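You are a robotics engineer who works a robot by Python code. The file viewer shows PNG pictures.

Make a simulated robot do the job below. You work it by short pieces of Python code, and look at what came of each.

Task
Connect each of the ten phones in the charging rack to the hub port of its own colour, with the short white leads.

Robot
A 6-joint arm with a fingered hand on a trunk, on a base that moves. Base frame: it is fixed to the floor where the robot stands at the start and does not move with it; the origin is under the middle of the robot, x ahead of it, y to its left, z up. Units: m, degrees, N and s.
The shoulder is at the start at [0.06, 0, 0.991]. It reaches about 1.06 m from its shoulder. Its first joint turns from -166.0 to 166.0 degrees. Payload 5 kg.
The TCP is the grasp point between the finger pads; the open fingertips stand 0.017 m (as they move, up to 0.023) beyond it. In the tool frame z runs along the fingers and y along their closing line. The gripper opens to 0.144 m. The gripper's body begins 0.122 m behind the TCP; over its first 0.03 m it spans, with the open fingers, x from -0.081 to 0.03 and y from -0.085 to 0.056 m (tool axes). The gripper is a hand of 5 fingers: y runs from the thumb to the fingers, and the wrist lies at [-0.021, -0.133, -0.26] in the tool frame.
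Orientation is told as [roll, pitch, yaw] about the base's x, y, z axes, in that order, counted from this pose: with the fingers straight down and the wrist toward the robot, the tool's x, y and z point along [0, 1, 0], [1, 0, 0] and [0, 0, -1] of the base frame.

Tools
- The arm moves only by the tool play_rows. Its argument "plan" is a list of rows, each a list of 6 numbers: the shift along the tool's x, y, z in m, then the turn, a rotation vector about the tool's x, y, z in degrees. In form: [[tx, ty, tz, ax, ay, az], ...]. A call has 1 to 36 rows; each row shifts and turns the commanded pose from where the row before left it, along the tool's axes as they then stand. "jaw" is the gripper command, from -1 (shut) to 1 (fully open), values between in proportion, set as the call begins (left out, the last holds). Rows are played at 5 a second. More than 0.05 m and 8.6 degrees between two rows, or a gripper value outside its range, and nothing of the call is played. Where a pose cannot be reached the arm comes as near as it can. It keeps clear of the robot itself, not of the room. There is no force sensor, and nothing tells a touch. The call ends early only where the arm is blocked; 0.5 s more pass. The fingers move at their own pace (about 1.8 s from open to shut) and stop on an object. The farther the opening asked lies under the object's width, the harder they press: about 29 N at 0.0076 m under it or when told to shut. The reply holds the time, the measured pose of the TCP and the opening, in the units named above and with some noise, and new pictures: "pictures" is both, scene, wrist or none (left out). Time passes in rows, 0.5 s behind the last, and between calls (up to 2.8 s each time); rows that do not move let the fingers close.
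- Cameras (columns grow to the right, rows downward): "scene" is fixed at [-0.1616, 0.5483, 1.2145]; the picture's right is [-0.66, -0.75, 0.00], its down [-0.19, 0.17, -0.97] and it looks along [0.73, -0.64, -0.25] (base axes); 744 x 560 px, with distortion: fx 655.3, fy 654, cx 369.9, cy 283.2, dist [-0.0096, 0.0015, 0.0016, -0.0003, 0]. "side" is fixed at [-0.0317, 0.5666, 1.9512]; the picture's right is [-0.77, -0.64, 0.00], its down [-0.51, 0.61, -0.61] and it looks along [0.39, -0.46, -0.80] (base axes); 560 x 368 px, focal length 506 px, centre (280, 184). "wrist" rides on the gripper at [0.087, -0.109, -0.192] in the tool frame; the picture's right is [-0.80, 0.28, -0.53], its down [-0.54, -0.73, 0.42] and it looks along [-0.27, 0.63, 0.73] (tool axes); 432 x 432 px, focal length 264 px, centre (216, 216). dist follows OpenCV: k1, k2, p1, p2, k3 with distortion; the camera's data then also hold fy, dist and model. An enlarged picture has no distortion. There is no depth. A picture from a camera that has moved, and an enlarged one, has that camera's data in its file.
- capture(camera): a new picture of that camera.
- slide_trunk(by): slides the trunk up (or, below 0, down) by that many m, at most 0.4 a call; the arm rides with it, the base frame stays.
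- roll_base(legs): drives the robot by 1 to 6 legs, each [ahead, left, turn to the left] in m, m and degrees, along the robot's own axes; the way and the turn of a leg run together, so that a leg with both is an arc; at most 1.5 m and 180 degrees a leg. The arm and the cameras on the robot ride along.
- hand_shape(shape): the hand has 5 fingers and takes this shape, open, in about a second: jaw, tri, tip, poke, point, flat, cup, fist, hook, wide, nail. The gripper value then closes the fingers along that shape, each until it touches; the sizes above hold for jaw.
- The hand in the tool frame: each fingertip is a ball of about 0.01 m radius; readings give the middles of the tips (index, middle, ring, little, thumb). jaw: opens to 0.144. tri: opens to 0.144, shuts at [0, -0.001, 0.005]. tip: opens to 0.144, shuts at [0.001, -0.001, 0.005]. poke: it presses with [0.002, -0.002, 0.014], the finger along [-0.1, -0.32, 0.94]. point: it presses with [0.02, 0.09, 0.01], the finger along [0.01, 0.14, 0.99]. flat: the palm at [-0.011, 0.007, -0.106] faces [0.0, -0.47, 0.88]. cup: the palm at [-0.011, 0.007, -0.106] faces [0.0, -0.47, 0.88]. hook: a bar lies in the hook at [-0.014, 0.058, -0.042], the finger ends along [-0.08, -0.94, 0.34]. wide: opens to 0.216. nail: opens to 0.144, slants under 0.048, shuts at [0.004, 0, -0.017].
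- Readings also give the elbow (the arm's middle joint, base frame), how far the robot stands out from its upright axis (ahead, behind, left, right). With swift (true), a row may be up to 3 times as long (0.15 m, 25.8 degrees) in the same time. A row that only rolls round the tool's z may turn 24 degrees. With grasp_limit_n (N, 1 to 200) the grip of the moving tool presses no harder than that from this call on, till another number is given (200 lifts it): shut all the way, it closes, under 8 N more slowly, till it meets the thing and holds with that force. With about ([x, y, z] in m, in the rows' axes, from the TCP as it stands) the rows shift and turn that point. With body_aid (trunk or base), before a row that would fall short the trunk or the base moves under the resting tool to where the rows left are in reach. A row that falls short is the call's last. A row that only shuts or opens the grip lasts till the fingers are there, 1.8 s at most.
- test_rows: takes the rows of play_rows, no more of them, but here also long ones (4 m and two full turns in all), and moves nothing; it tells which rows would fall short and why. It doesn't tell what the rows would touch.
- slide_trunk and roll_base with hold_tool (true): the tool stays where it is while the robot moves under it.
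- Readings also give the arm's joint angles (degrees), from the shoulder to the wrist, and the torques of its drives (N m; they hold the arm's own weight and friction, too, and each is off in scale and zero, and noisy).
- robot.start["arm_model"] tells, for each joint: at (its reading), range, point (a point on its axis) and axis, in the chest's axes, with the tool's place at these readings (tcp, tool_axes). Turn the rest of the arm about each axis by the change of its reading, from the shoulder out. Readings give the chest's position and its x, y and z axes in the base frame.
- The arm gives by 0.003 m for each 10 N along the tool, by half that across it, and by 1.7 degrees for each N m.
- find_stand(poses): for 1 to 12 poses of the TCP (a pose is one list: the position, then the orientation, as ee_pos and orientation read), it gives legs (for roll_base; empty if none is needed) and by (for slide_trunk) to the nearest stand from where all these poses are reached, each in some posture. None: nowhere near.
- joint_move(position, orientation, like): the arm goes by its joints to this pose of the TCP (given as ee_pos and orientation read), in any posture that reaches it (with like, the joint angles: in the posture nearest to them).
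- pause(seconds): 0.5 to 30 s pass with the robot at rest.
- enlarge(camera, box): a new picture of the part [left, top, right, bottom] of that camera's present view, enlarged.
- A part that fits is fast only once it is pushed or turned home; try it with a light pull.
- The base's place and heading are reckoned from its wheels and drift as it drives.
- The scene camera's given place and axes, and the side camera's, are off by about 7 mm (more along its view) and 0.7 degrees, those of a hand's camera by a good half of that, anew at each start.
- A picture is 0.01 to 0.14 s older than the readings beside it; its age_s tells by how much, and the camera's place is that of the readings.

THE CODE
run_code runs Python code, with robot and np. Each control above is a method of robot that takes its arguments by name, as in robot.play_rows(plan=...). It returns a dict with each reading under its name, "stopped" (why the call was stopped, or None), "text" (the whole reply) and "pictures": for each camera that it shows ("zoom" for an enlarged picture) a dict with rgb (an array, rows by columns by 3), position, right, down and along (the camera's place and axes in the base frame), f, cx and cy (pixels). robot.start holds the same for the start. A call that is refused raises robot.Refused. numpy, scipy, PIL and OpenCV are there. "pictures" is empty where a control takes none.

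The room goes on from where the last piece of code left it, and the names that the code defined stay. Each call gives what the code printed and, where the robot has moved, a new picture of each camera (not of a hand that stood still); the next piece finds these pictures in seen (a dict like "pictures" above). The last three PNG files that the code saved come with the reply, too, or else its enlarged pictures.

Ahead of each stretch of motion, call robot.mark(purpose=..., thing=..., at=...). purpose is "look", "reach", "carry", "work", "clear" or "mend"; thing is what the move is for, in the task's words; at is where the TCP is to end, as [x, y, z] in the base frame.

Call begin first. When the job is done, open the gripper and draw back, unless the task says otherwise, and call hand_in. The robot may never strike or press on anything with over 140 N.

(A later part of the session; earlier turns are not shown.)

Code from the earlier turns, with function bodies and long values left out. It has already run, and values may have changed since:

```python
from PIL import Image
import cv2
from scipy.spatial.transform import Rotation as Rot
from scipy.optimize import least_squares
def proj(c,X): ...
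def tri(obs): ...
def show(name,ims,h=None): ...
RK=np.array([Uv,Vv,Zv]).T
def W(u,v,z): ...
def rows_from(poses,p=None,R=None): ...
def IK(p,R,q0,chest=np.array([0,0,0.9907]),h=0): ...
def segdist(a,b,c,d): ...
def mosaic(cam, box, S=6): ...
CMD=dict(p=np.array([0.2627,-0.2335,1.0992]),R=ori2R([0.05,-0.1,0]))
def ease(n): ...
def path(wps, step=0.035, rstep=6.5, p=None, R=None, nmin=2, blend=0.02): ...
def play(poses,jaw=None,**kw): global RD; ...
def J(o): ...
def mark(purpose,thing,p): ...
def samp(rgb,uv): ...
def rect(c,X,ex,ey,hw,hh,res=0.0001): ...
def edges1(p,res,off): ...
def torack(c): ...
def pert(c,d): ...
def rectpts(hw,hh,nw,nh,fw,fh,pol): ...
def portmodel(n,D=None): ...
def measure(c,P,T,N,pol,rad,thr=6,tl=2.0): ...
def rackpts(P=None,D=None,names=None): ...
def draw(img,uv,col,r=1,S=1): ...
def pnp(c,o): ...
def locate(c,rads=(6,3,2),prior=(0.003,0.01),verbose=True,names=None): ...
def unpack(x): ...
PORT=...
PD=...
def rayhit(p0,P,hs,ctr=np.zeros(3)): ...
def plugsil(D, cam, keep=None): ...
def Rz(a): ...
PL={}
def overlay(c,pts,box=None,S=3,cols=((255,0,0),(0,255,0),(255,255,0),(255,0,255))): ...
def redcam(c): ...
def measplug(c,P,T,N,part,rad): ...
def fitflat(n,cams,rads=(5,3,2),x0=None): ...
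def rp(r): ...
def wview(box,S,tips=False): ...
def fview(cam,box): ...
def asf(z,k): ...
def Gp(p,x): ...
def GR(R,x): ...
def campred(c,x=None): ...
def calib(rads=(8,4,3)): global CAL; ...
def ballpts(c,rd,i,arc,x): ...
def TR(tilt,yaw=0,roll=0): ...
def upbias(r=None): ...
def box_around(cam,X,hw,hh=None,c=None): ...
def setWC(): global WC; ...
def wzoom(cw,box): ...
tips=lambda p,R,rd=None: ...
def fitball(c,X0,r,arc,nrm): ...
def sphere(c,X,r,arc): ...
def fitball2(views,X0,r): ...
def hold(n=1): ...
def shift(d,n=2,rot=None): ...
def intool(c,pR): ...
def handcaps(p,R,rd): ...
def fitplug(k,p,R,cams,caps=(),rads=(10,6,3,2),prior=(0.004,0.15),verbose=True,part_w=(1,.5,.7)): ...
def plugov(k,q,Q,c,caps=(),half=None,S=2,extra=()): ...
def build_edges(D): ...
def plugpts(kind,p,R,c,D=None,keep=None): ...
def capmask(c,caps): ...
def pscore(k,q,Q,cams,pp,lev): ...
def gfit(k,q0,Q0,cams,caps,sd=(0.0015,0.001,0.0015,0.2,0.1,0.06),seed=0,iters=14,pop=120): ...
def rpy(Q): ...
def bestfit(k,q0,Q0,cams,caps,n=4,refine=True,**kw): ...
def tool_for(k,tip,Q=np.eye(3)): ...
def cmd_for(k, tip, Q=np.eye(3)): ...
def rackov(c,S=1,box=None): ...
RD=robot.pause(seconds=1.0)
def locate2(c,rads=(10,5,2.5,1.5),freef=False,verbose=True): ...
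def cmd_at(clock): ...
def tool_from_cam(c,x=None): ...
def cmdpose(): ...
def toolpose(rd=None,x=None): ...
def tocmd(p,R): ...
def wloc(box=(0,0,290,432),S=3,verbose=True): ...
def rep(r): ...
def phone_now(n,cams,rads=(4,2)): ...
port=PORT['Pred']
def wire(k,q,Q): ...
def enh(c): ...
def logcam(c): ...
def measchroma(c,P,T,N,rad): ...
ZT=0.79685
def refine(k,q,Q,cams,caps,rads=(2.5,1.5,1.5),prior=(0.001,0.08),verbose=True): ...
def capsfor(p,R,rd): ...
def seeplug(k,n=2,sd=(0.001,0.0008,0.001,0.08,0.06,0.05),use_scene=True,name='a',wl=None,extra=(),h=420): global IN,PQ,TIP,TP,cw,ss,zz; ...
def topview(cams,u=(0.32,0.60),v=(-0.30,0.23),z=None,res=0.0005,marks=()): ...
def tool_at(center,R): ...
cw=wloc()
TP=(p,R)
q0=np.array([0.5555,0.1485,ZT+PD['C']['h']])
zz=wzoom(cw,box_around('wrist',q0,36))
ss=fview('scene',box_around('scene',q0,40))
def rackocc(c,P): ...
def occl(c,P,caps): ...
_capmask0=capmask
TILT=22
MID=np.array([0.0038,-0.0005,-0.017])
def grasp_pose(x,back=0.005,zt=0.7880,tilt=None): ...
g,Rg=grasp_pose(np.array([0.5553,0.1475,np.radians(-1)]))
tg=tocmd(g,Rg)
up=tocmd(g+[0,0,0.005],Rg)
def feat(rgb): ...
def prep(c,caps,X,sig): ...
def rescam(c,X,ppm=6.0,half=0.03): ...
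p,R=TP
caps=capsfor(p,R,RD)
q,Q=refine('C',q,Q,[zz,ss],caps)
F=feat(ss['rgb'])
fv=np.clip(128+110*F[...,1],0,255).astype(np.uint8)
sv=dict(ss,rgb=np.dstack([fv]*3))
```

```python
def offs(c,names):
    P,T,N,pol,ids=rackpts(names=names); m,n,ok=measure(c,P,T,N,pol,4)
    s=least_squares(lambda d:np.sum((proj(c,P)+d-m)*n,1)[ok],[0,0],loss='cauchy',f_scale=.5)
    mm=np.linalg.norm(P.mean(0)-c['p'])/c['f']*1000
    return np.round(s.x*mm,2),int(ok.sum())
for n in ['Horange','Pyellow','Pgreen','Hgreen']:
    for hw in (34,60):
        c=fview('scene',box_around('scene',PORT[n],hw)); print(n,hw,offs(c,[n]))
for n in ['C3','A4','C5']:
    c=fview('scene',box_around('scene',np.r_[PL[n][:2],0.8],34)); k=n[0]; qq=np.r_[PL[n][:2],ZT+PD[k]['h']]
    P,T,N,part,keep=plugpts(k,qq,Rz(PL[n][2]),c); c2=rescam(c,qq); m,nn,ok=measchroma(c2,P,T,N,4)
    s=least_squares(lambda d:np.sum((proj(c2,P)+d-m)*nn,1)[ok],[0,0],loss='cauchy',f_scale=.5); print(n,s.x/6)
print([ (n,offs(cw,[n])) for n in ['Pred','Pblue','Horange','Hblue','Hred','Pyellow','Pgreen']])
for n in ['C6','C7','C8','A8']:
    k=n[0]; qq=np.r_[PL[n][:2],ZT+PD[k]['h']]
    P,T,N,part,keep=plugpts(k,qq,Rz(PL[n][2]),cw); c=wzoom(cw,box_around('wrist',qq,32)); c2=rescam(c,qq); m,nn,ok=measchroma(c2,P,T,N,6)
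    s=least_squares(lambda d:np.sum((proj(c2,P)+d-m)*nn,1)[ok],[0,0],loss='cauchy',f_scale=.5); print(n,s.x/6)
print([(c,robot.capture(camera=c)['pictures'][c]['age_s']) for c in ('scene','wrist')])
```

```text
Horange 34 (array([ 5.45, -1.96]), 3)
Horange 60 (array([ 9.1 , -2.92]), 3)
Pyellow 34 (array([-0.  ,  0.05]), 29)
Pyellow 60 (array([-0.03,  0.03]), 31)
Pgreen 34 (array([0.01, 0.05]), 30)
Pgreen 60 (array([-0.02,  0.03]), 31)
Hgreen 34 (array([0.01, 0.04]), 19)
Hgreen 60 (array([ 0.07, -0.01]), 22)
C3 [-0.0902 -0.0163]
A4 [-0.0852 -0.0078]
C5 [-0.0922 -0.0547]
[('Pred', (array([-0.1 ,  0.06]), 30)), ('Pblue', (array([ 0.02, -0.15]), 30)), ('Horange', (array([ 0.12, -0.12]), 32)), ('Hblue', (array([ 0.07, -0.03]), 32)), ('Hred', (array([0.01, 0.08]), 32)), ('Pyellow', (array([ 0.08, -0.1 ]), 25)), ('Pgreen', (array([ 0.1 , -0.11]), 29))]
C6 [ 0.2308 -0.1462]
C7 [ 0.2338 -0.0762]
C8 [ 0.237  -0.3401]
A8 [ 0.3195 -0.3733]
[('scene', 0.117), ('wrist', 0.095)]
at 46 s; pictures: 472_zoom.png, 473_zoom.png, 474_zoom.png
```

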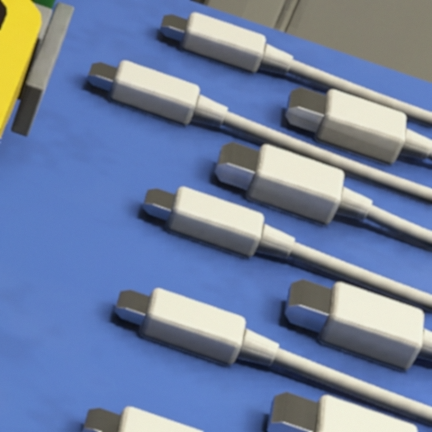

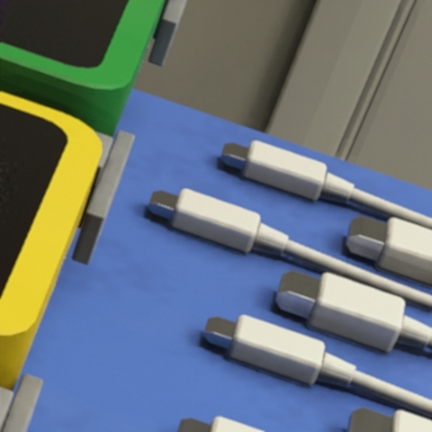

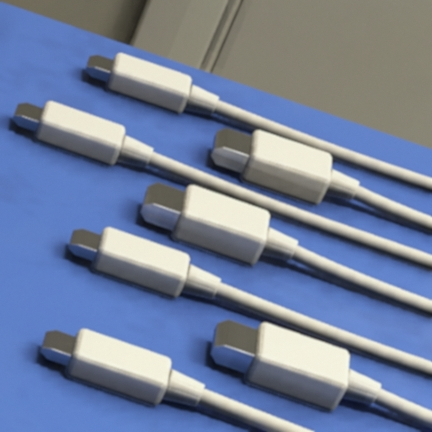

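```python
zz0,ss0,TP0=zz,ss,TP
up=CMD['p']+RK@np.array([-0.008,0.001,0.018])
mark('carry','narrow plug to the red phone',up)
r=play(path([(CMD['p']+RK@np.array([0,0,0.008]),CMD['R']),(up,CMD['R'])],step=0.004,blend=0.003)+[(up,CMD['R'])],pictures='none')
IN=(np.array([0.0058,-0.0005,-0.0075]),TR(22).T@Rot.from_euler('y',3,degrees=True).as_matrix())
seeplug('C',n=3,sd=(0.001,0.001,0.0015,0.12,0.08,0.05))
Image.fromarray(np.hstack([zz0['rgb'],zz['rgb']])).save('b.png')
```

```text
t 47.5 stop None cmd [545.1 148.  806.1] open 0.0053 tips [  5.1  11.3 -16.6   4.1 -14.2 -18. ] tq [1.42, -28.58, 0.28, -16.96, -2.45, -0.23, -0.13] chz 0.8709
loc n 274 inl 247 med 0.2 d [0.01 0.14 0.39] [ 0.05 -0.1  -0.01] df 0.0 sd [0.07 0.06 0.04]
   [548.49 147.   814.61] [-0.7 -3.  -3.9] 9.6
   [548.52 147.22 814.97] [-1.4 -3.7 -4. ] 9.0
   [548.47 147.27 815.04] [-1.2 -3.7 -3.6] 8.9
  ref [548.53 147.01 814.69] [-2.9 -3.1 -3.6] n [44, 24] med 0.29 sd [0.04 0.09 0.16 1.16 1.01 0.57]
in hand [ 6.03  0.66 -6.21] [-3.1 -3.4 -2.4] tip [565.87 145.93 815.64] tool-cmd [ 0.11 -0.27  0.6 ]
at 48 s; pictures: scene, wrist, side, a.png, b.png
```

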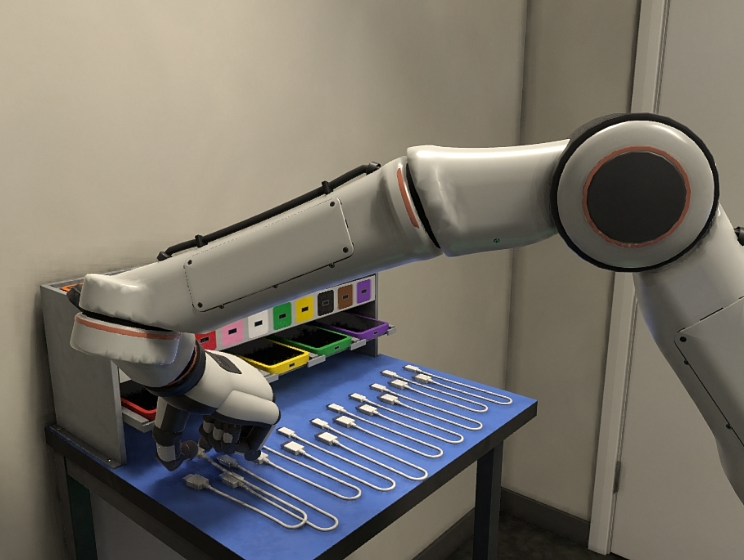

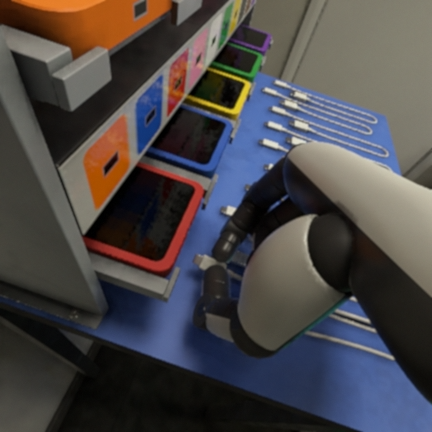

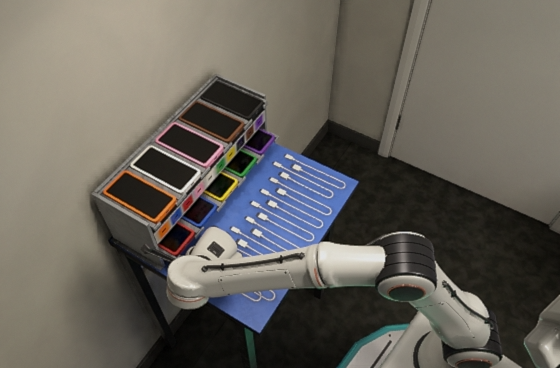

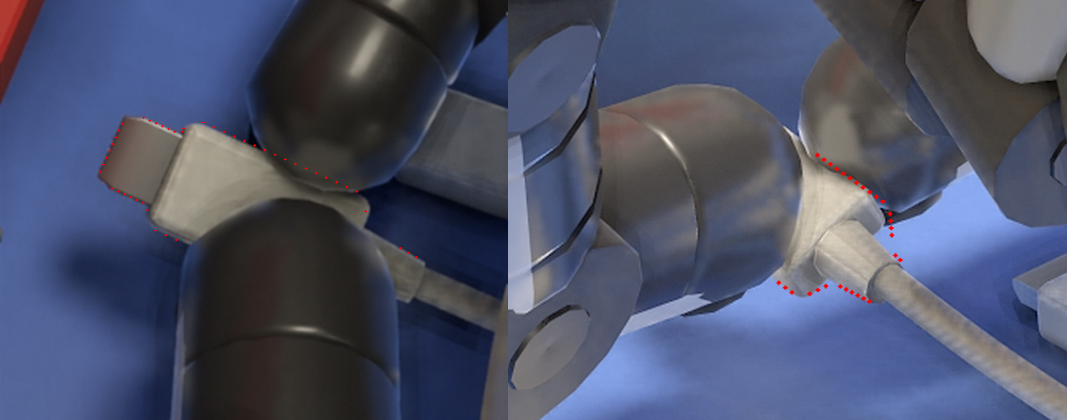

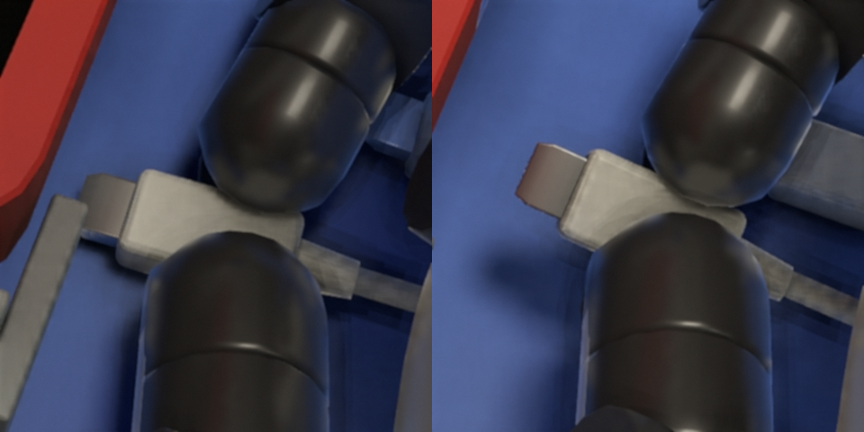

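```python
p,R=TP; caps=capsfor(p,R,RD)
def widefit(k,q0,Q0,cams,caps,rolls=(-40,-25,-10,5),sd=(0.001,0.001,0.0012,0.09,0.08,0.06)):
    res=[]
    for i,rl in enumerate(rolls):
        res.append(gfit(k,q0,Q0@Rot.from_euler('x',rl,degrees=True).as_matrix(),cams,caps,seed=i,sd=sd))
    res.sort(key=lambda r:-r[2])
    for q,Q,sc in res: print('  ',np.round(q*1000,2),rpy(Q),round(sc,1))
    return refine(k,res[0][0],res[0][1],cams,caps)
q,Q=widefit('C',PQ[0],Rot.from_euler('yz',[-2,-3],degrees=True).as_matrix(),[zz,ss],caps)
show('a',[plugov('C',q,Q,zz,caps[:1],S=2,half=150),plugov('C',q,Q,enh(ss),caps[:1],S=2,half=160)],480)
print(R.T@(q-p)*1000)
p0_,R0_=TP0; q1,Q1=widefit('C',np.array([0.5557,0.1477,0.8015]),Rot.from_euler('yz',[5,0],degrees=True).as_matrix(),[zz0,ss0],capsfor(p0_,R0_,zz0['rd'])); print(R0_.T@(q1-p0_)*1000)
```

```text
[548.3  147.41 815.32] [-35.1  -5.   -2.9] 15.4
   [548.71 148.04 816.25] [-27.2  -6.3  -2.4] 14.3
   [548.45 147.66 815.67] [-16.6  -5.8  -2.7] 11.5
   [548.45 147.22 815.04] [ 3.9 -4.1 -3.4] 10.3
  ref [548.54 146.96 814.66] [-36.1  -3.6  -3.3] n [43, 20] med 0.19 sd [0.05 0.13 0.22 0.85 1.1  0.63]
[ 6.0348  0.7088 -6.1789]
   [555.65 147.51 800.9 ] [ 3.4  6.5 -0.7] 13.3
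   [555.58 147.68 801.33] [-40.9   3.2   2. ] 10.9
   [555.85 147.67 800.99] [-3.1  6.9 -0.7] 10.3
   [555.77 147.11 800.19] [-12.3   7.4  -0.2] 9.2
  ref [555.71 147.74 801.03] [ 2.2  6.4 -1. ] n [41, 26] med 0.25 sd [0.02 0.06 0.08 0.63 0.43 0.26]
[ 6.4332 -1.0437 -9.0956]
at 48 s; pictures: a.png
```

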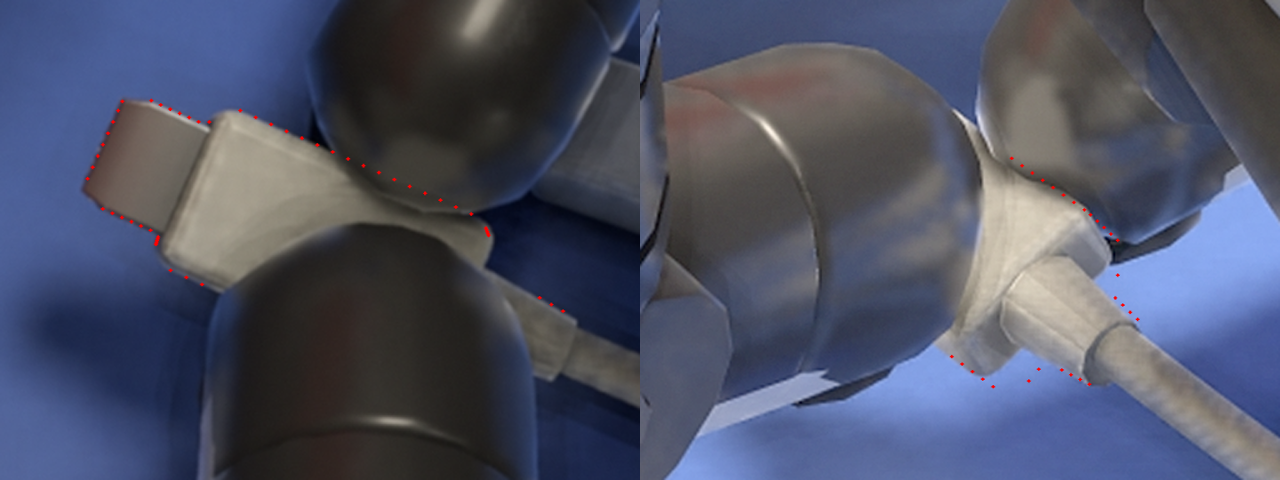

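```python
def undisp(c,q,half,h,xy):
    uv=proj(c,q); x0=max(0,int(uv[0]-half*1.2)); y0=max(0,int(uv[1]-half*.9)); y1=min(c['rgb'].shape[0],int(uv[1]+half*.9)); s=h/(y1-y0)
    return np.array([x0+xy[0]/s,y0+xy[1]/s])
a=undisp(zz,q,150,480,(567,349)); b=undisp(ss,q,160,480,(1112-640,353))
X=tri([(zz,a),(ss,b)]); print(X*1000,proj(zz,X)-a,proj(ss,X)-b, 'model',(q-Q[:,0]*0.019)*1000)
caps=capsfor(*TP,RD); pp=[prep(c,caps,q,(0.45,)) for c in (zz,ss)]
o=[]
for c,(g,m) in zip((zz,ss),pp):
    im=c['rgb'].copy(); im[m>0]=(im[m>0]*0.5+[100,0,0]).astype(np.uint8); o.append(im)
show('a',o,480)
```

```text
[529.3456 148.641  814.2989] [-1.0617  1.6107] [ 1.8477 -1.4909] model [529.6077 148.0375 813.4775]
at 48 s; pictures: a.png
```

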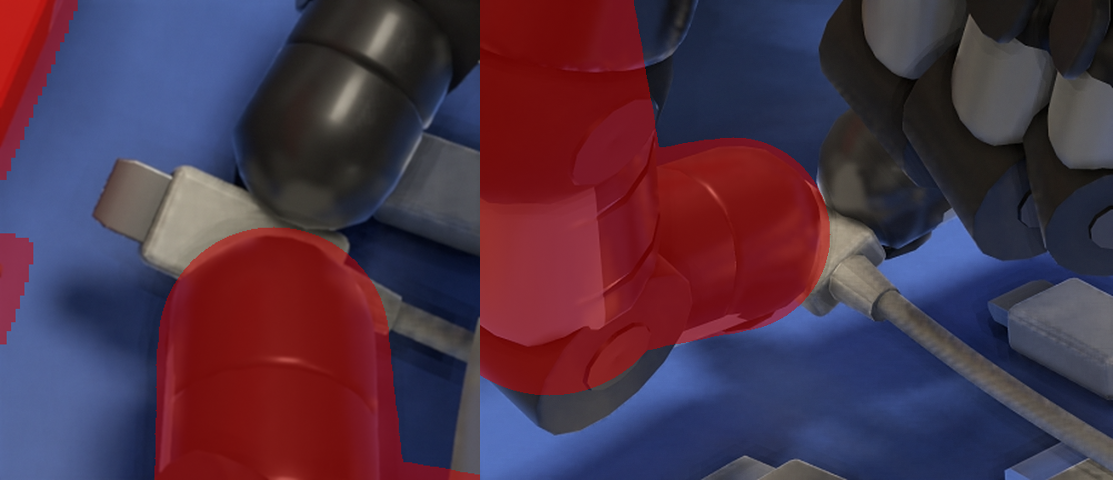

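```python
def shifted(cams,du):
    return [dict(c,p=c['p']+[du,0,0]) if (i==0 and len(cams)>1) else c for i,c in enumerate(cams)]
def gfit(k,q0,Q0,cams,caps,sd=(0.0015,0.001,0.0015,0.2,0.1,0.06),seed=0,iters=15,pop=140,pp=None):
    pp=pp or [prep(c,caps,q0,(0.5,0.3,0.17)) for c in cams]; sd=np.r_[sd,0.0004]; rs=np.random.RandomState(seed)
    un=lambda x:(q0+x[:3],Rot.from_rotvec(x[3:6]).as_matrix()@Q0)
    mu=np.zeros(7); C=np.diag(sd**2); best=None
    # let the first samples spread along the wrist camera's ray, which it cannot see
    d=cams[0]['p']-q0; d/=np.linalg.norm(d); C[:3,:3]+=np.outer(d,d)*sd[2]**2
    for it in range(iters):
        lev=min(2,it*3//iters); n=pop*(3 if it==0 else 1)
        X=rs.multivariate_normal(mu,C,n)
        if best is not None: X[0]=best
        sc=np.array([pscore(k,*un(x),shifted(cams,x[6]),pp,lev)-0.15*np.sum((x/sd)**2) for x in X]); o=np.argsort(-sc)[:pop//6]; best=X[o[0]]
        C=0.4*C+0.6*((X[o]-mu).T@(X[o]-mu)/len(o)); mu=X[o].mean(0)
    return un(best)+(sc.max(),best[6])
def refine(k,q,Q,cams,caps,du=0.,rads=(2.5,1.5,1.5),prior=(0.001,0.08),verbose=True):
    global DU
    cs=[rescam(c,q,6.0) for c in cams]
    x=np.zeros(7); x[6]=du; un=lambda x:(q+x[:3],Rot.from_rotvec(x[3:6]).as_matrix()@Q)
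    for rad in rads:
        ms=[]
        for c in shifted(cs,x[6]):
            P,T,N,part,keep=plugpts(k,*un(x),c); m,nn,ok=measchroma(c,P,T,N,rad); ok&=~occl(c,P,caps)
            ms.append((keep,m,nn,ok,np.array([1,.6,.8])[part]))
        f=lambda x:np.concatenate([(np.sum((proj(c,plugpts(k,*un(x),c,keep=keep)[0])-m)*nn,1)*w)[ok] for c,(keep,m,nn,ok,w) in zip(shifted(cs,x[6]),ms)]+[x[:3]/prior[0]*.3,x[3:6]/prior[1]*.3,[x[6]/0.0004*.5]])
        s=least_squares(f,x,loss='cauchy',f_scale=.5,x_scale=[1e-3]*3+[.05]*3+[1e-3]); x=s.x
    q,Q=un(x); C=np.linalg.inv(s.jac.T@s.jac)*.4**2; DU=x[6]
    if verbose: print('  ref',np.round(q*1000,2),rpy(Q),'du',round(DU*1000,2),'n',[int(m[3].sum()) for m in ms],'med',round(np.median(np.abs(s.fun[:-7])),2),'sd',np.round(np.sqrt(np.diag(C))[:6]*np.r_[[1000]*3,[57.3]*3],2))
    return q,Q
def widefit(k,q0,Q0,cams,caps,rolls=(-40,-25,-10,5),sd=(0.001,0.0008,0.001,0.09,0.08,0.06)):
    pp=[prep(c,caps,q0,(0.5,0.3,0.17)) for c in cams]
    res=[gfit(k,q0,Q0@Rot.from_euler('x',rl,degrees=True).as_matrix(),cams,caps,seed=i,sd=sd,pp=pp) for i,rl in enumerate(rolls)]
    res.sort(key=lambda r:-r[2])
    for q,Q,sc,du in res[:3]: print('  ',np.round(q*1000,2),rpy(Q),round(sc,1),round(du*1000,2))
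    return refine(k,res[0][0],res[0][1],cams,caps,res[0][3])
def capsfor(p,R,rd):
    c=handcaps(p,R,rd); return [(c[0][0],c[0][1],0.0118),(c[2][0],c[2][1],0.013)]
def showplug(k,q,Q,name='a',h=440,extra=()):
    caps=capsfor(*TP,RD); a,b=shifted([zz,ss],DU)
    show(name,[plugov(k,q,Q,a,caps[:1],S=2,half=160,extra=extra),plugov(k,q,Q,enh(b),caps[:1],S=2,half=170,extra=extra)],h)
caps=capsfor(*TP,RD)
q,Q=widefit('C',q+[0,0.0005,0.0008],Rot.from_euler('yz',[-4,-3],degrees=True).as_matrix(),[zz,ss],caps,rolls=(-35,-25,-15)); showplug('C',q,Q)
p,R=TP; print(R.T@(q-p)*1000)
q1,Q1=widefit('C',np.array([0.5557,0.1477,0.8015]),Rot.from_euler('yz',[5,0],degrees=True).as_matrix(),[zz0,ss0],capsfor(p0_,R0_,zz0['rd']),rolls=(-20,-10,0)); print(R0_.T@(q1-p0_)*1000)
```

```text
[548.94 147.94 816.09] [-27.6  -6.6  -2. ] 23.5 0.48
   [548.86 147.41 815.41] [-33.4  -5.3  -2.7] 22.3 0.55
   [548.98 147.9  816.05] [-27.5  -6.4  -1.9] 22.3 0.31
  ref [549.59 147.83 816.22] [-26.4  -9.3  -0.1] du 1.05 n [47, 27] med 0.15 sd [0.15 0.11 0.19 0.57 1.04 0.64]
[ 7.5687 -0.1844 -7.2413]
   [556.96 147.33 800.53] [-2.8  6.3  0.3] 19.3 1.21
   [556.62 147.26 800.52] [-0.6  6.7 -0.3] 18.6 0.94
   [556.37 148.42 802.66] [-10.8  -1.8   4.6] 16.9 0.7
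  ref [557.88 146.86 800.03] [0.8 4.8 1.2] du 2.35 n [40, 30] med 0.19 sd [0.13 0.06 0.08 0.59 0.41 0.28]
[ 8.1032 -0.2103 -7.3617]
at 48 s; pictures: a.png
```

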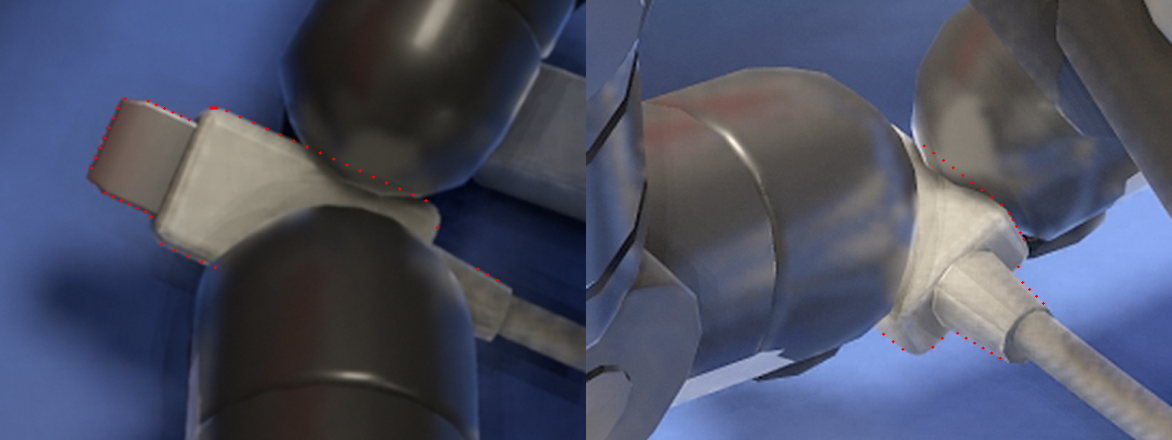

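```python
def seeplug(k,rolls=(-6,0,6),sd=(0.001,0.0007,0.0008,0.07,0.06,0.05),name='a',wl=None,extra=(),h=420,guess=None):
    global IN,cw,zz,ss,PQ,TP,TIP
    cw=wloc() if wl is None else wl; p,R=tool_from_cam(cw); TP=(p,R)
    q,Q=guess or (p+R@IN[0],R@IN[1])
    zz=wzoom(cw,box_around('wrist',q,32)); ss=fview('scene',box_around('scene',q,34))
    q,Q=widefit(k,q,Q,[zz,ss],capsfor(p,R,RD),rolls=rolls,sd=sd)
    IN=(R.T@(q-p),R.T@Q); PQ=(q,Q); TIP=q+Q[:,0]*(PD[k]['l']+PD[k]['ml'])
    print('in hand',np.round(IN[0]*1000,2),rpy(TR(22)@IN[1]),'tip',np.round(TIP*1000,2),'tool-cmd',np.round((p-cmdpose()[0])*1000,2))
    if name: showplug(k,q,Q,name,h,extra)
q=np.array([548.9,147.9,816.1])/1000; Q=Rot.from_euler('xyz',[-27,-7,-1.5],degrees=True).as_matrix(); IN=(R.T@(q-p),R.T@Q)
t1=cmd_for('C',port+[-0.014,0,-0.004]); t2=cmd_for('C',port+[-0.005,0,0])
ps=path([t1,t2],step=0.012,rstep=4,blend=0.004)+[t2]
print(robot.test_rows(plan=rows_from(ps))['text'])
mark('carry','narrow plug to the red phone',t2[0])
r=play(ps,pictures='none')
seeplug('C'); print((TIP-port)*1000)
```

```text
every row is in reach
fingertips at the last pose, as now bent (base frame): [[0.521, 0.214, 0.871], [0.49, 0.196, 0.928], [0.464, 0.194, 0.933], [0.447, 0.191, 0.937], [0.516, 0.236, 0.884]]
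t 50.0 stop None cmd [546.7 156.8 857.4] open 0.0044 tips [  5.1  11.3 -16.6   4.1 -14.2 -18. ] tq [1.51, -26.77, 0.52, -18.42, -1.26, -0.63, -0.03] chz 0.8709
loc n 156 inl 125 med 0.34 d [-0.79 -0.02  0.51] [0.1  0.11 0.04] df 0.0 sd [0.05 0.05 0.06]
   [550.63 152.5  865.73] [-0.4  0.8 -0.8] 29.2 -0.02
   [550.46 152.58 865.99] [-0.6 -0.5 -1. ] 28.6 -0.22
   [550.61 152.54 865.85] [ 0.9 -0.5 -0.4] 28.6 0.13
  ref [550.67 152.48 865.94] [ 2.2 -1.1 -0.5] du 0.12 n [47, 33] med 0.25 sd [0.1  0.02 0.05 0.53 0.26 0.12]
in hand [ 6.49  0.05 -6.97] [-24.9  -8.3  -0.5] tip [568.07 152.33 866.26] tool-cmd [-0.54 -0.48  1.08]
[-5.8576 -0.2863  0.4279]
at 50 s; pictures: scene, wrist, side, a.png
```

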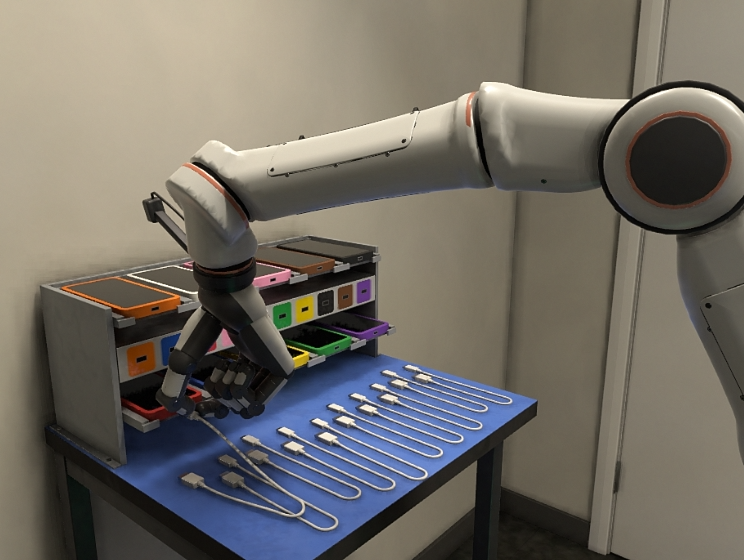

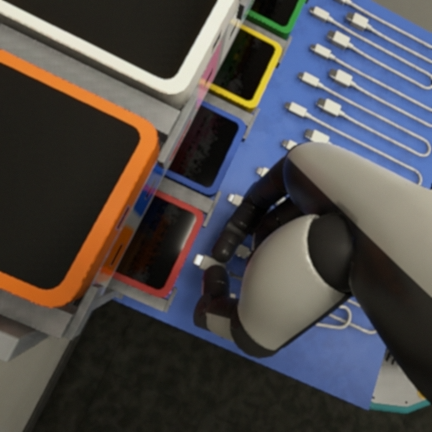

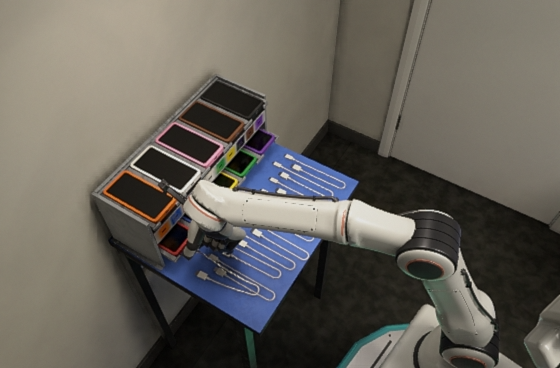

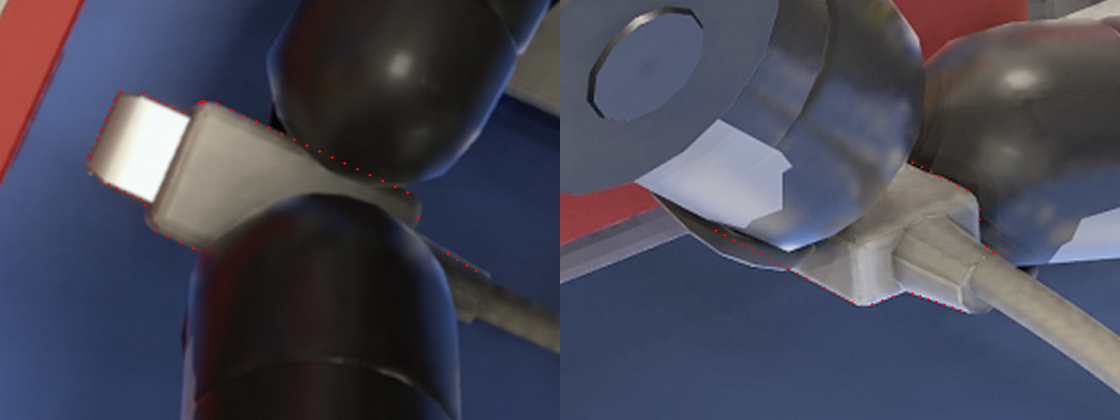

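```python
e=port-TIP; e[2]+=0.0001
a1=CMD['p']+RK@np.array([e[0]-0.0015,e[1],e[2]]); a2=CMD['p']+RK@np.array([e[0]+0.0015,e[1],e[2]])
mark('work','narrow plug into the red phone',a2)
r=play(path([(a1,CMD['R'])],nmin=3)+path([(a2,CMD['R'])],p=a1,nmin=4),pictures='none')
seeplug('C'); print((TIP-port)*1000, phone_now('Pred',[cw])*[1000,1000,57.3])
```

```text
t 51.8 stop None cmd [554.1 157.1 857. ] open 0.004 tips [  5.1  11.3 -16.6   3.5 -14.6 -18.2] tq [1.55, -28.22, -0.11, -18.98, -1.39, -1.32, 0.21] chz 0.8709
loc n 128 inl 108 med 0.28 d [-0.57 -1.39  0.83] [ 0.03 -0.1   0.09] df 0.0 sd [0.04 0.04 0.06]
   [557.57 152.96 865.6 ] [-0.5 -0.   0.9] 28.7 0.34
   [557.58 152.94 865.52] [-0.5  0.   0.9] 28.6 0.32
   [557.51 152.95 865.6 ] [-0.4  0.   0.9] 27.9 0.24
  ref [557.54 152.91 865.62] [ 1.3 -0.3  0.6] du 0.26 n [41, 34] med 0.22 sd [0.08 0.02 0.04 0.51 0.23 0.11]
in hand [ 6.17  0.28 -7.42] [-25.9  -7.1   0.1] tip [574.94 153.1  865.72] tool-cmd [-0.62  0.01  0.89]
[ 1.0183  0.4871 -0.1118] [-0.022   0.4326  0.199 ]
at 52 s; pictures: scene, wrist, side, a.png
```

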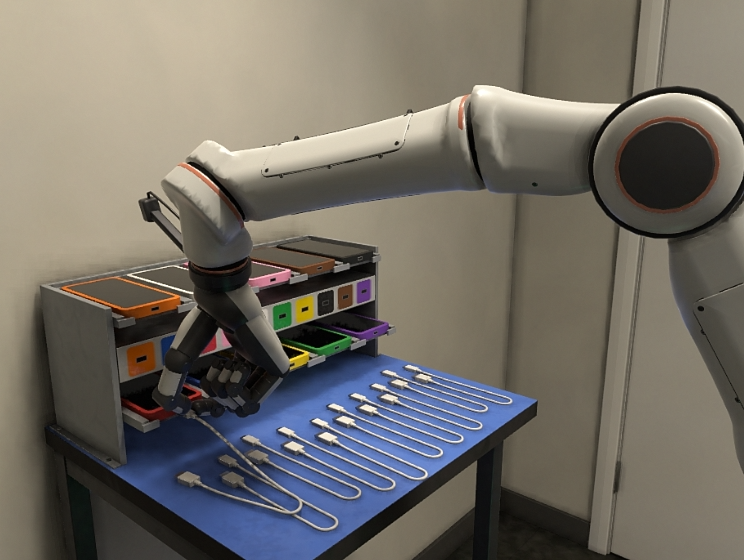

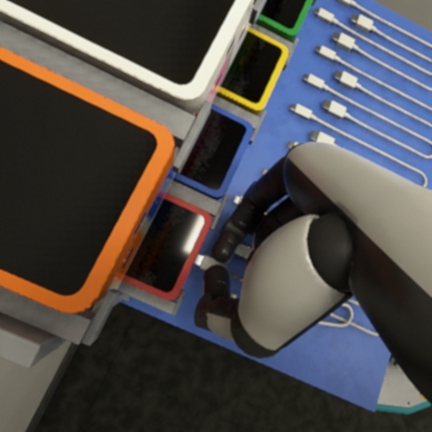

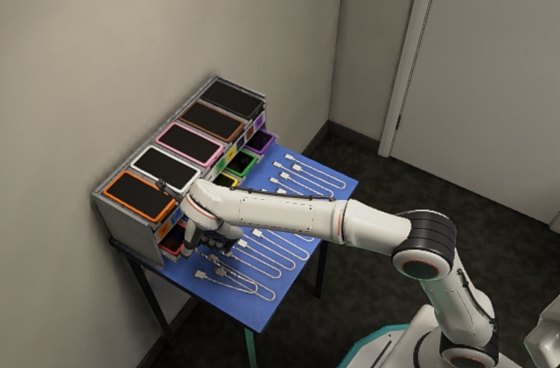

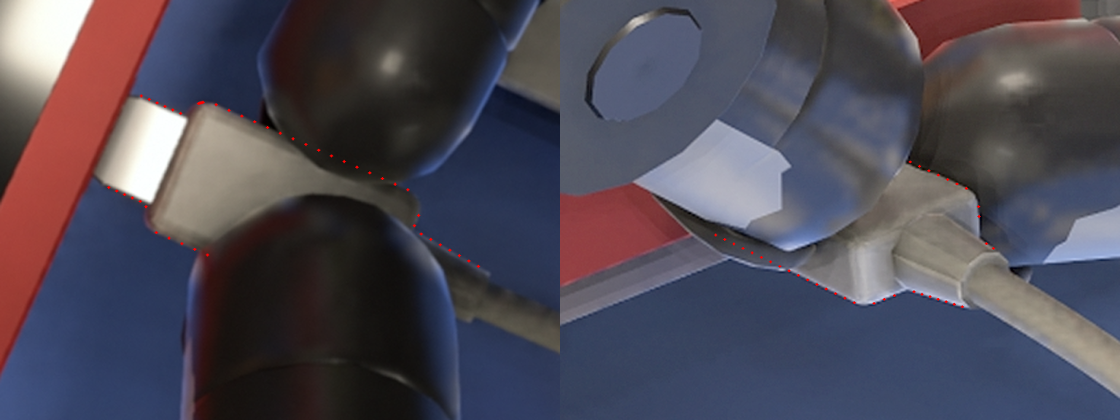

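```python
r=play(shift([0.002,0,0],3),pictures='none')
seeplug('C',rolls=(0,),h=360); print((TIP-port)*1000, phone_now('Pred',[cw])*[1000,1000,57.3])
```

```text
t 52.6 stop None cmd [556.1 157.1 857. ] open 0.003 tips [  5.1  11.3 -16.6   2.9 -14.8 -17.8] tq [0.96, -27.89, -0.04, -21.07, -1.63, -1.92, 0.17] chz 0.8709
loc n 125 inl 97 med 0.28 d [-0.67 -1.41  0.71] [-0.09  0.    0.06] df 0.0 sd [0.04 0.04 0.06]
   [558.01 153.3  865.41] [-1.  -0.5 -0.1] 25.2 0.24
  ref [557.85 153.27 865.6 ] [-2.  -1.1 -0.5] du 0.04 n [46, 32] med 0.19 sd [0.07 0.02 0.04 0.46 0.25 0.1 ]
in hand [ 5.62  0.03 -7.55] [-29.2  -8.3  -0.5] tip [575.25 153.13 865.93] tool-cmd [-1.75  0.13  0.77]
[1.3238 0.5202 0.096 ] [-0.0106  0.4472  0.1323]
at 53 s; pictures: scene, wrist, side, a.png
```

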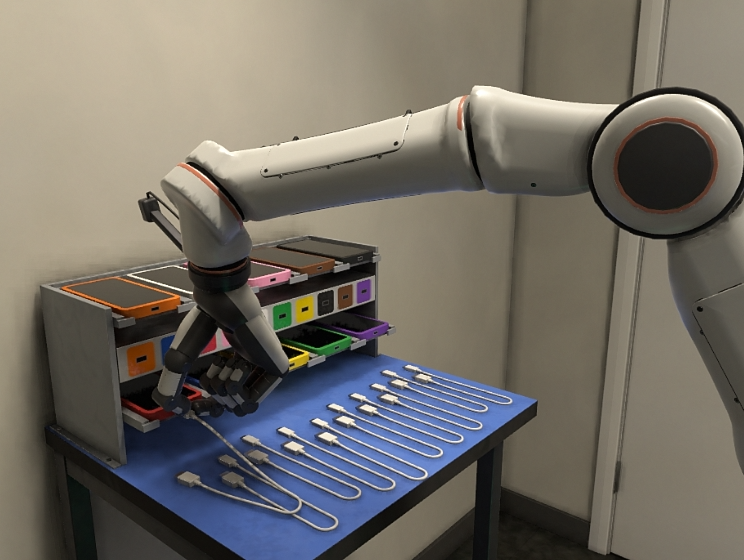

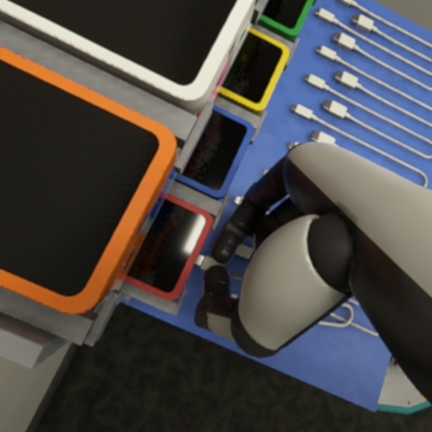

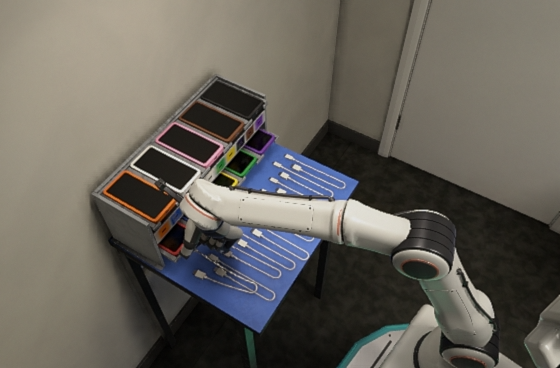

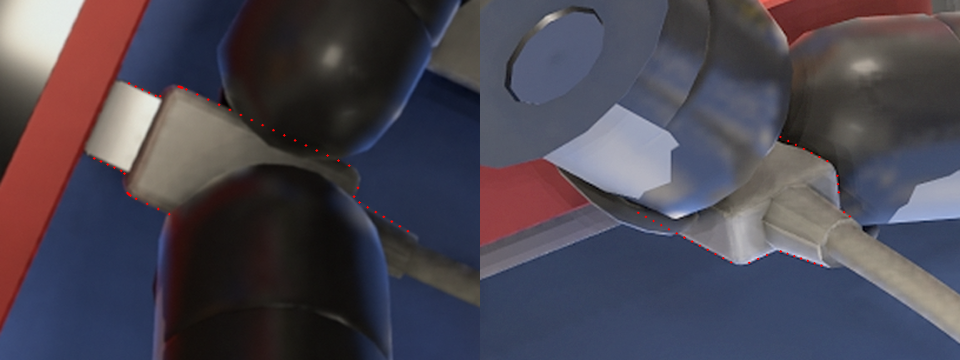

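```python
r=play(hold(2)+shift([0.0015,0,0],3),jaw=-1,grasp_limit_n=18,pictures='none')
seeplug('C',rolls=(0,0),sd=(0.002,0.0007,0.0008,0.07,0.06,0.06),h=360); print((TIP-port)*1000, phone_now('Pred',[cw])*[1000,1000,57.3])
```

```text
t 53.7 stop None cmd [557.6 157.1 857. ] open 0.0014 tips [  4.7   9.6 -15.9   2.5 -14.3 -17.5] tq [2.43, -28.61, 0.0, -21.37, -1.85, -2.28, 0.19] chz 0.8709
loc n 119 inl 99 med 0.27 d [-1.5  -2.17  1.9 ] [ 0.1  -0.19  0.12] df 0.0 sd [0.04 0.04 0.06]
   [558.4  153.39 865.24] [-2.4 -1.4 -1. ] 24.1 0.06
   [558.34 153.42 865.28] [-2.1 -1.5 -0.8] 24.1 0.02
  ref [558.18 153.53 865.44] [-4.5 -1.5 -1. ] du -0.23 n [45, 33] med 0.15 sd [0.09 0.03 0.04 0.45 0.27 0.19]
in hand [ 5.18 -0.08 -7.46] [-31.6  -8.9  -0.7] tip [575.57 153.24 865.91] tool-cmd [-2.52  0.21  0.75]
[1.6448 0.6243 0.0696] [-0.0373  0.4904  0.0923]
at 54 s; pictures: scene, wrist, side, a.png
```

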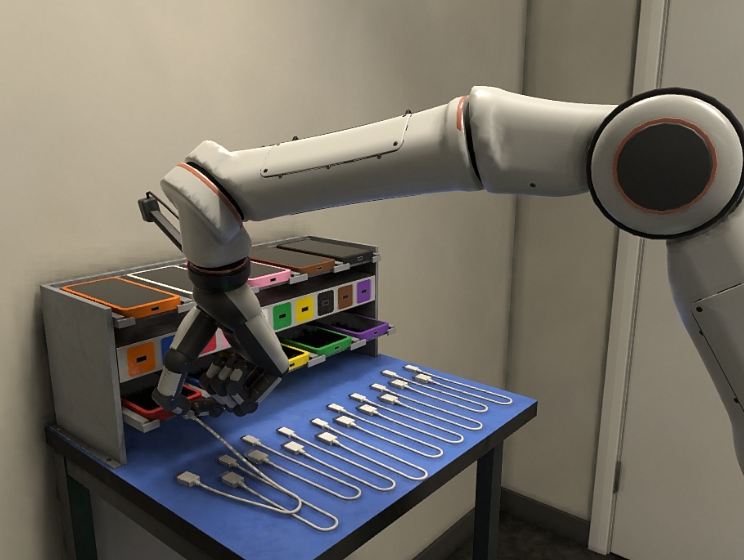

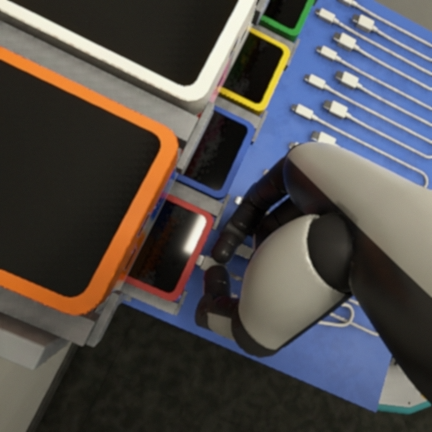

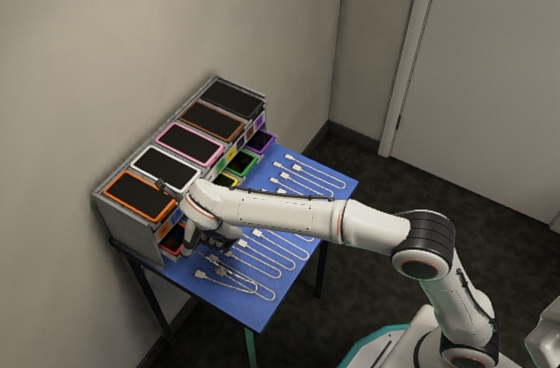

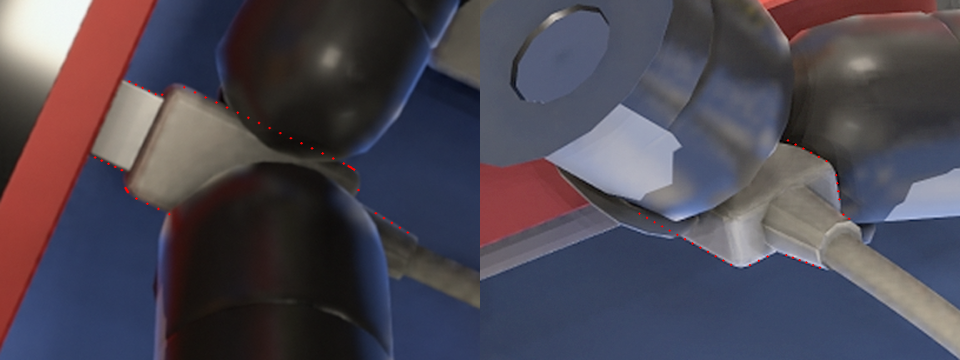

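```python
zc_=wzoom(cw,[170,180,270,280]); 
def about(pt,rv,d=(0,0,0),base=None):
    p,R=base or (CMD['p'],CMD['R']); Rr=RK@Rot.from_rotvec(np.radians(rv)).as_matrix()@RK.T
    c=CMD['p']+RK@(pt-TP[0])
    return c+Rr@(p-c)+RK@np.array(d),Rr@R
t1=about(TIP,[5,1,0.5])
r=play(path([t1],nmin=4),pictures='none')
seeplug('C',rolls=(-3,0),sd=(0.002,0.0007,0.0008,0.07,0.06,0.06),h=360); print((TIP-port)*1000, phone_now('Pred',[cw])*[1000,1000,57.3])
show('b',[zc_,fview('scene',[150,370,260,440])],480)
```

```text
t 54.7 stop None cmd [557.4 157.6 857.8] open 0.0011 tips [  4.7   9.6 -15.9   2.7 -14.4 -17.1] tq [1.89, -28.71, 0.77, -20.85, -1.47, -2.17, 0.36] chz 0.8709
loc n 61 inl 53 med 0.19 d [-7.48  2.24  0.25] [-0.82 -1.21  0.11] df 0.0 sd [0.42 0.06 0.09]
   [559.65 153.1  864.97] [ 1.4  0.5 -0.9] 24.9 0.38
   [559.64 153.24 865.1 ] [-0.7  0.1 -0.6] 23.8 0.41
  ref [559.85 153.1  865.28] [-2.1 -0.8 -1. ] du 0.58 n [31, 31] med 0.15 sd [0.07 0.02 0.05 0.46 0.24 0.11]
in hand [ 6.29 -0.66 -8.15] [-33.1  -8.7  -1.2] tip [577.25 152.81 865.53] tool-cmd [-1.62 -0.22 -0.97]
[ 3.3251  0.1936 -0.3104] [0.0171 0.0311 0.122 ]
at 55 s; pictures: scene, wrist, side, a.png, b.png
```

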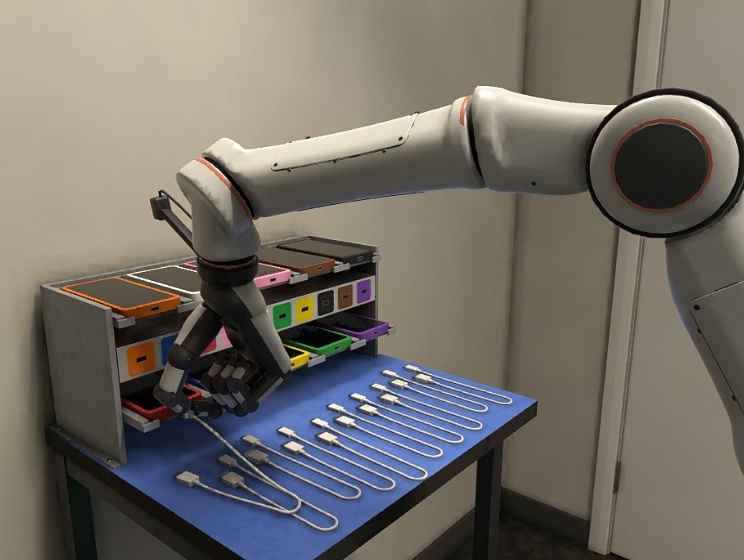

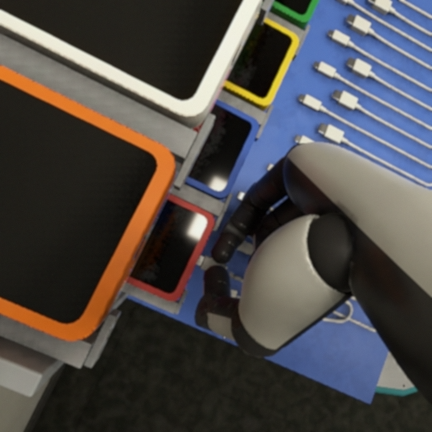

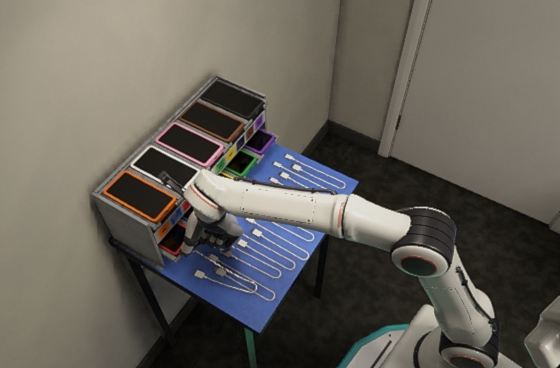

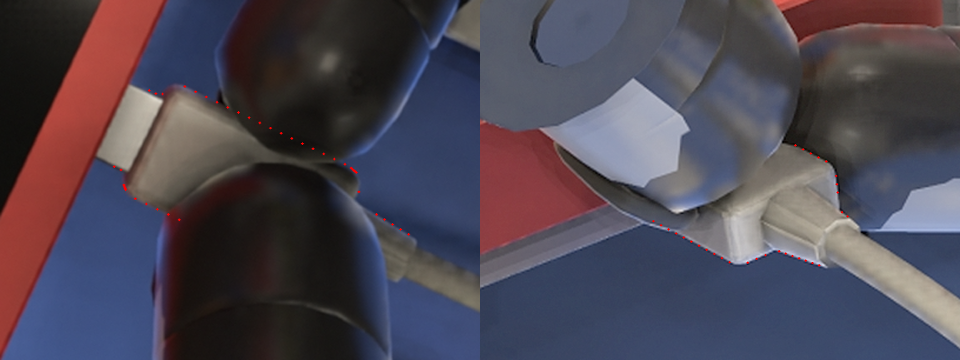

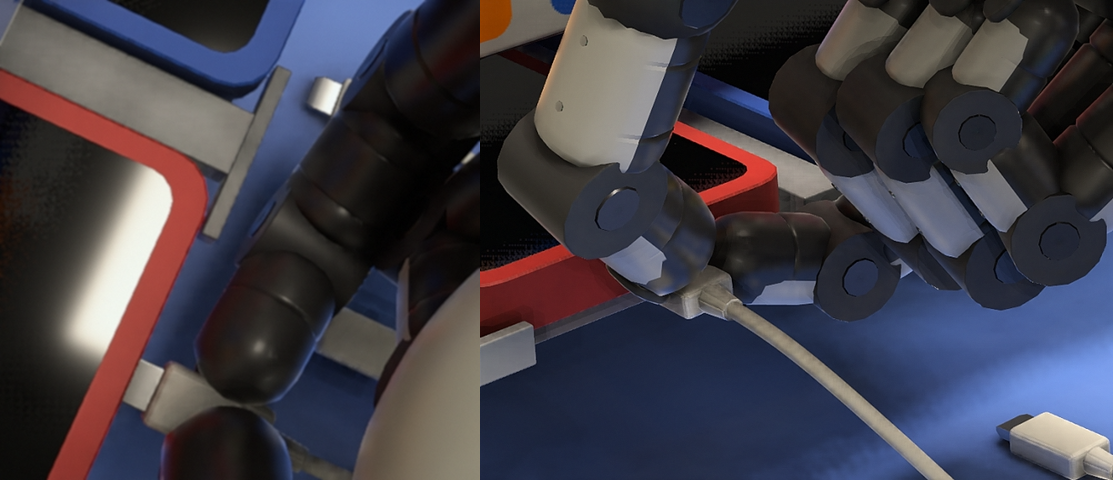

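```python
def wloc(box=(0,0,290,432),S=3,verbose=True):
    c=wview(box,S); l=locate2(campred(c),rads=(22,12,6,2.5,1.5),verbose=verbose); c.update(p=l['p'],R=l['R']); return c
l=locate2(campred(cw),rads=(22,12,6,2.5,1.5)); cw.update(p=l['p'],R=l['R']); TP=tool_from_cam(cw); print((TP[0]-cmdpose()[0])*1000)
IN=(np.array([0.0052,0,-0.0075]),IN[1])
mark('work','narrow plug into the red phone',CMD['p']+RK@np.array([0.005,0,0]))
r=play(shift([0.005,0,0],6),pictures='none')
seeplug('C',rolls=(-2,1),sd=(0.002,0.0007,0.0008,0.07,0.06,0.06),h=400); print((TIP-port)*1000, phone_now('Pred',[cw])*[1000,1000,57.3])
```

```text
loc n 72 inl 64 med 0.1 d [-4.44  1.87  1.18] [-0.66 -0.45  0.1 ] df 0.0 sd [0.03 0.04 0.04]
[-1.7377  0.0862  0.4941]
t 55.9 stop None cmd [562.5 157.6 857.8] open 0.001 tips [  4.7   9.6 -15.9   1.5 -14.5 -17.7] tq [2.96, -28.15, 0.13, -20.85, -1.39, -2.32, 0.22] chz 0.871
loc n 71 inl 59 med 0.15 d [-1.19 -0.63  0.63] [-0.01 -0.05 -0.01] df 0.0 sd [0.03 0.04 0.05]
   [563.12 153.52 865.25] [-0.   0.4 -0.2] 19.1 -0.03
   [562.97 153.55 865.4 ] [-0.1 -0.1 -0.4] 18.8 0.05
  ref [562.76 153.49 865.58] [-1.4  0.1 -1.9] du -0.27 n [29, 34] med 0.18 sd [0.07 0.02 0.04 0.42 0.23 0.12]
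in hand [ 5.   -0.22 -7.45] [-33.2  -9.2  -1.8] tip [580.15 152.9  865.55] tool-cmd [-2.79  0.12  0.55]
[ 6.2229  0.2859 -0.2905] [ 0.0118  0.4247 -0.0228]
at 56 s; pictures: scene, wrist, side, a.png
```

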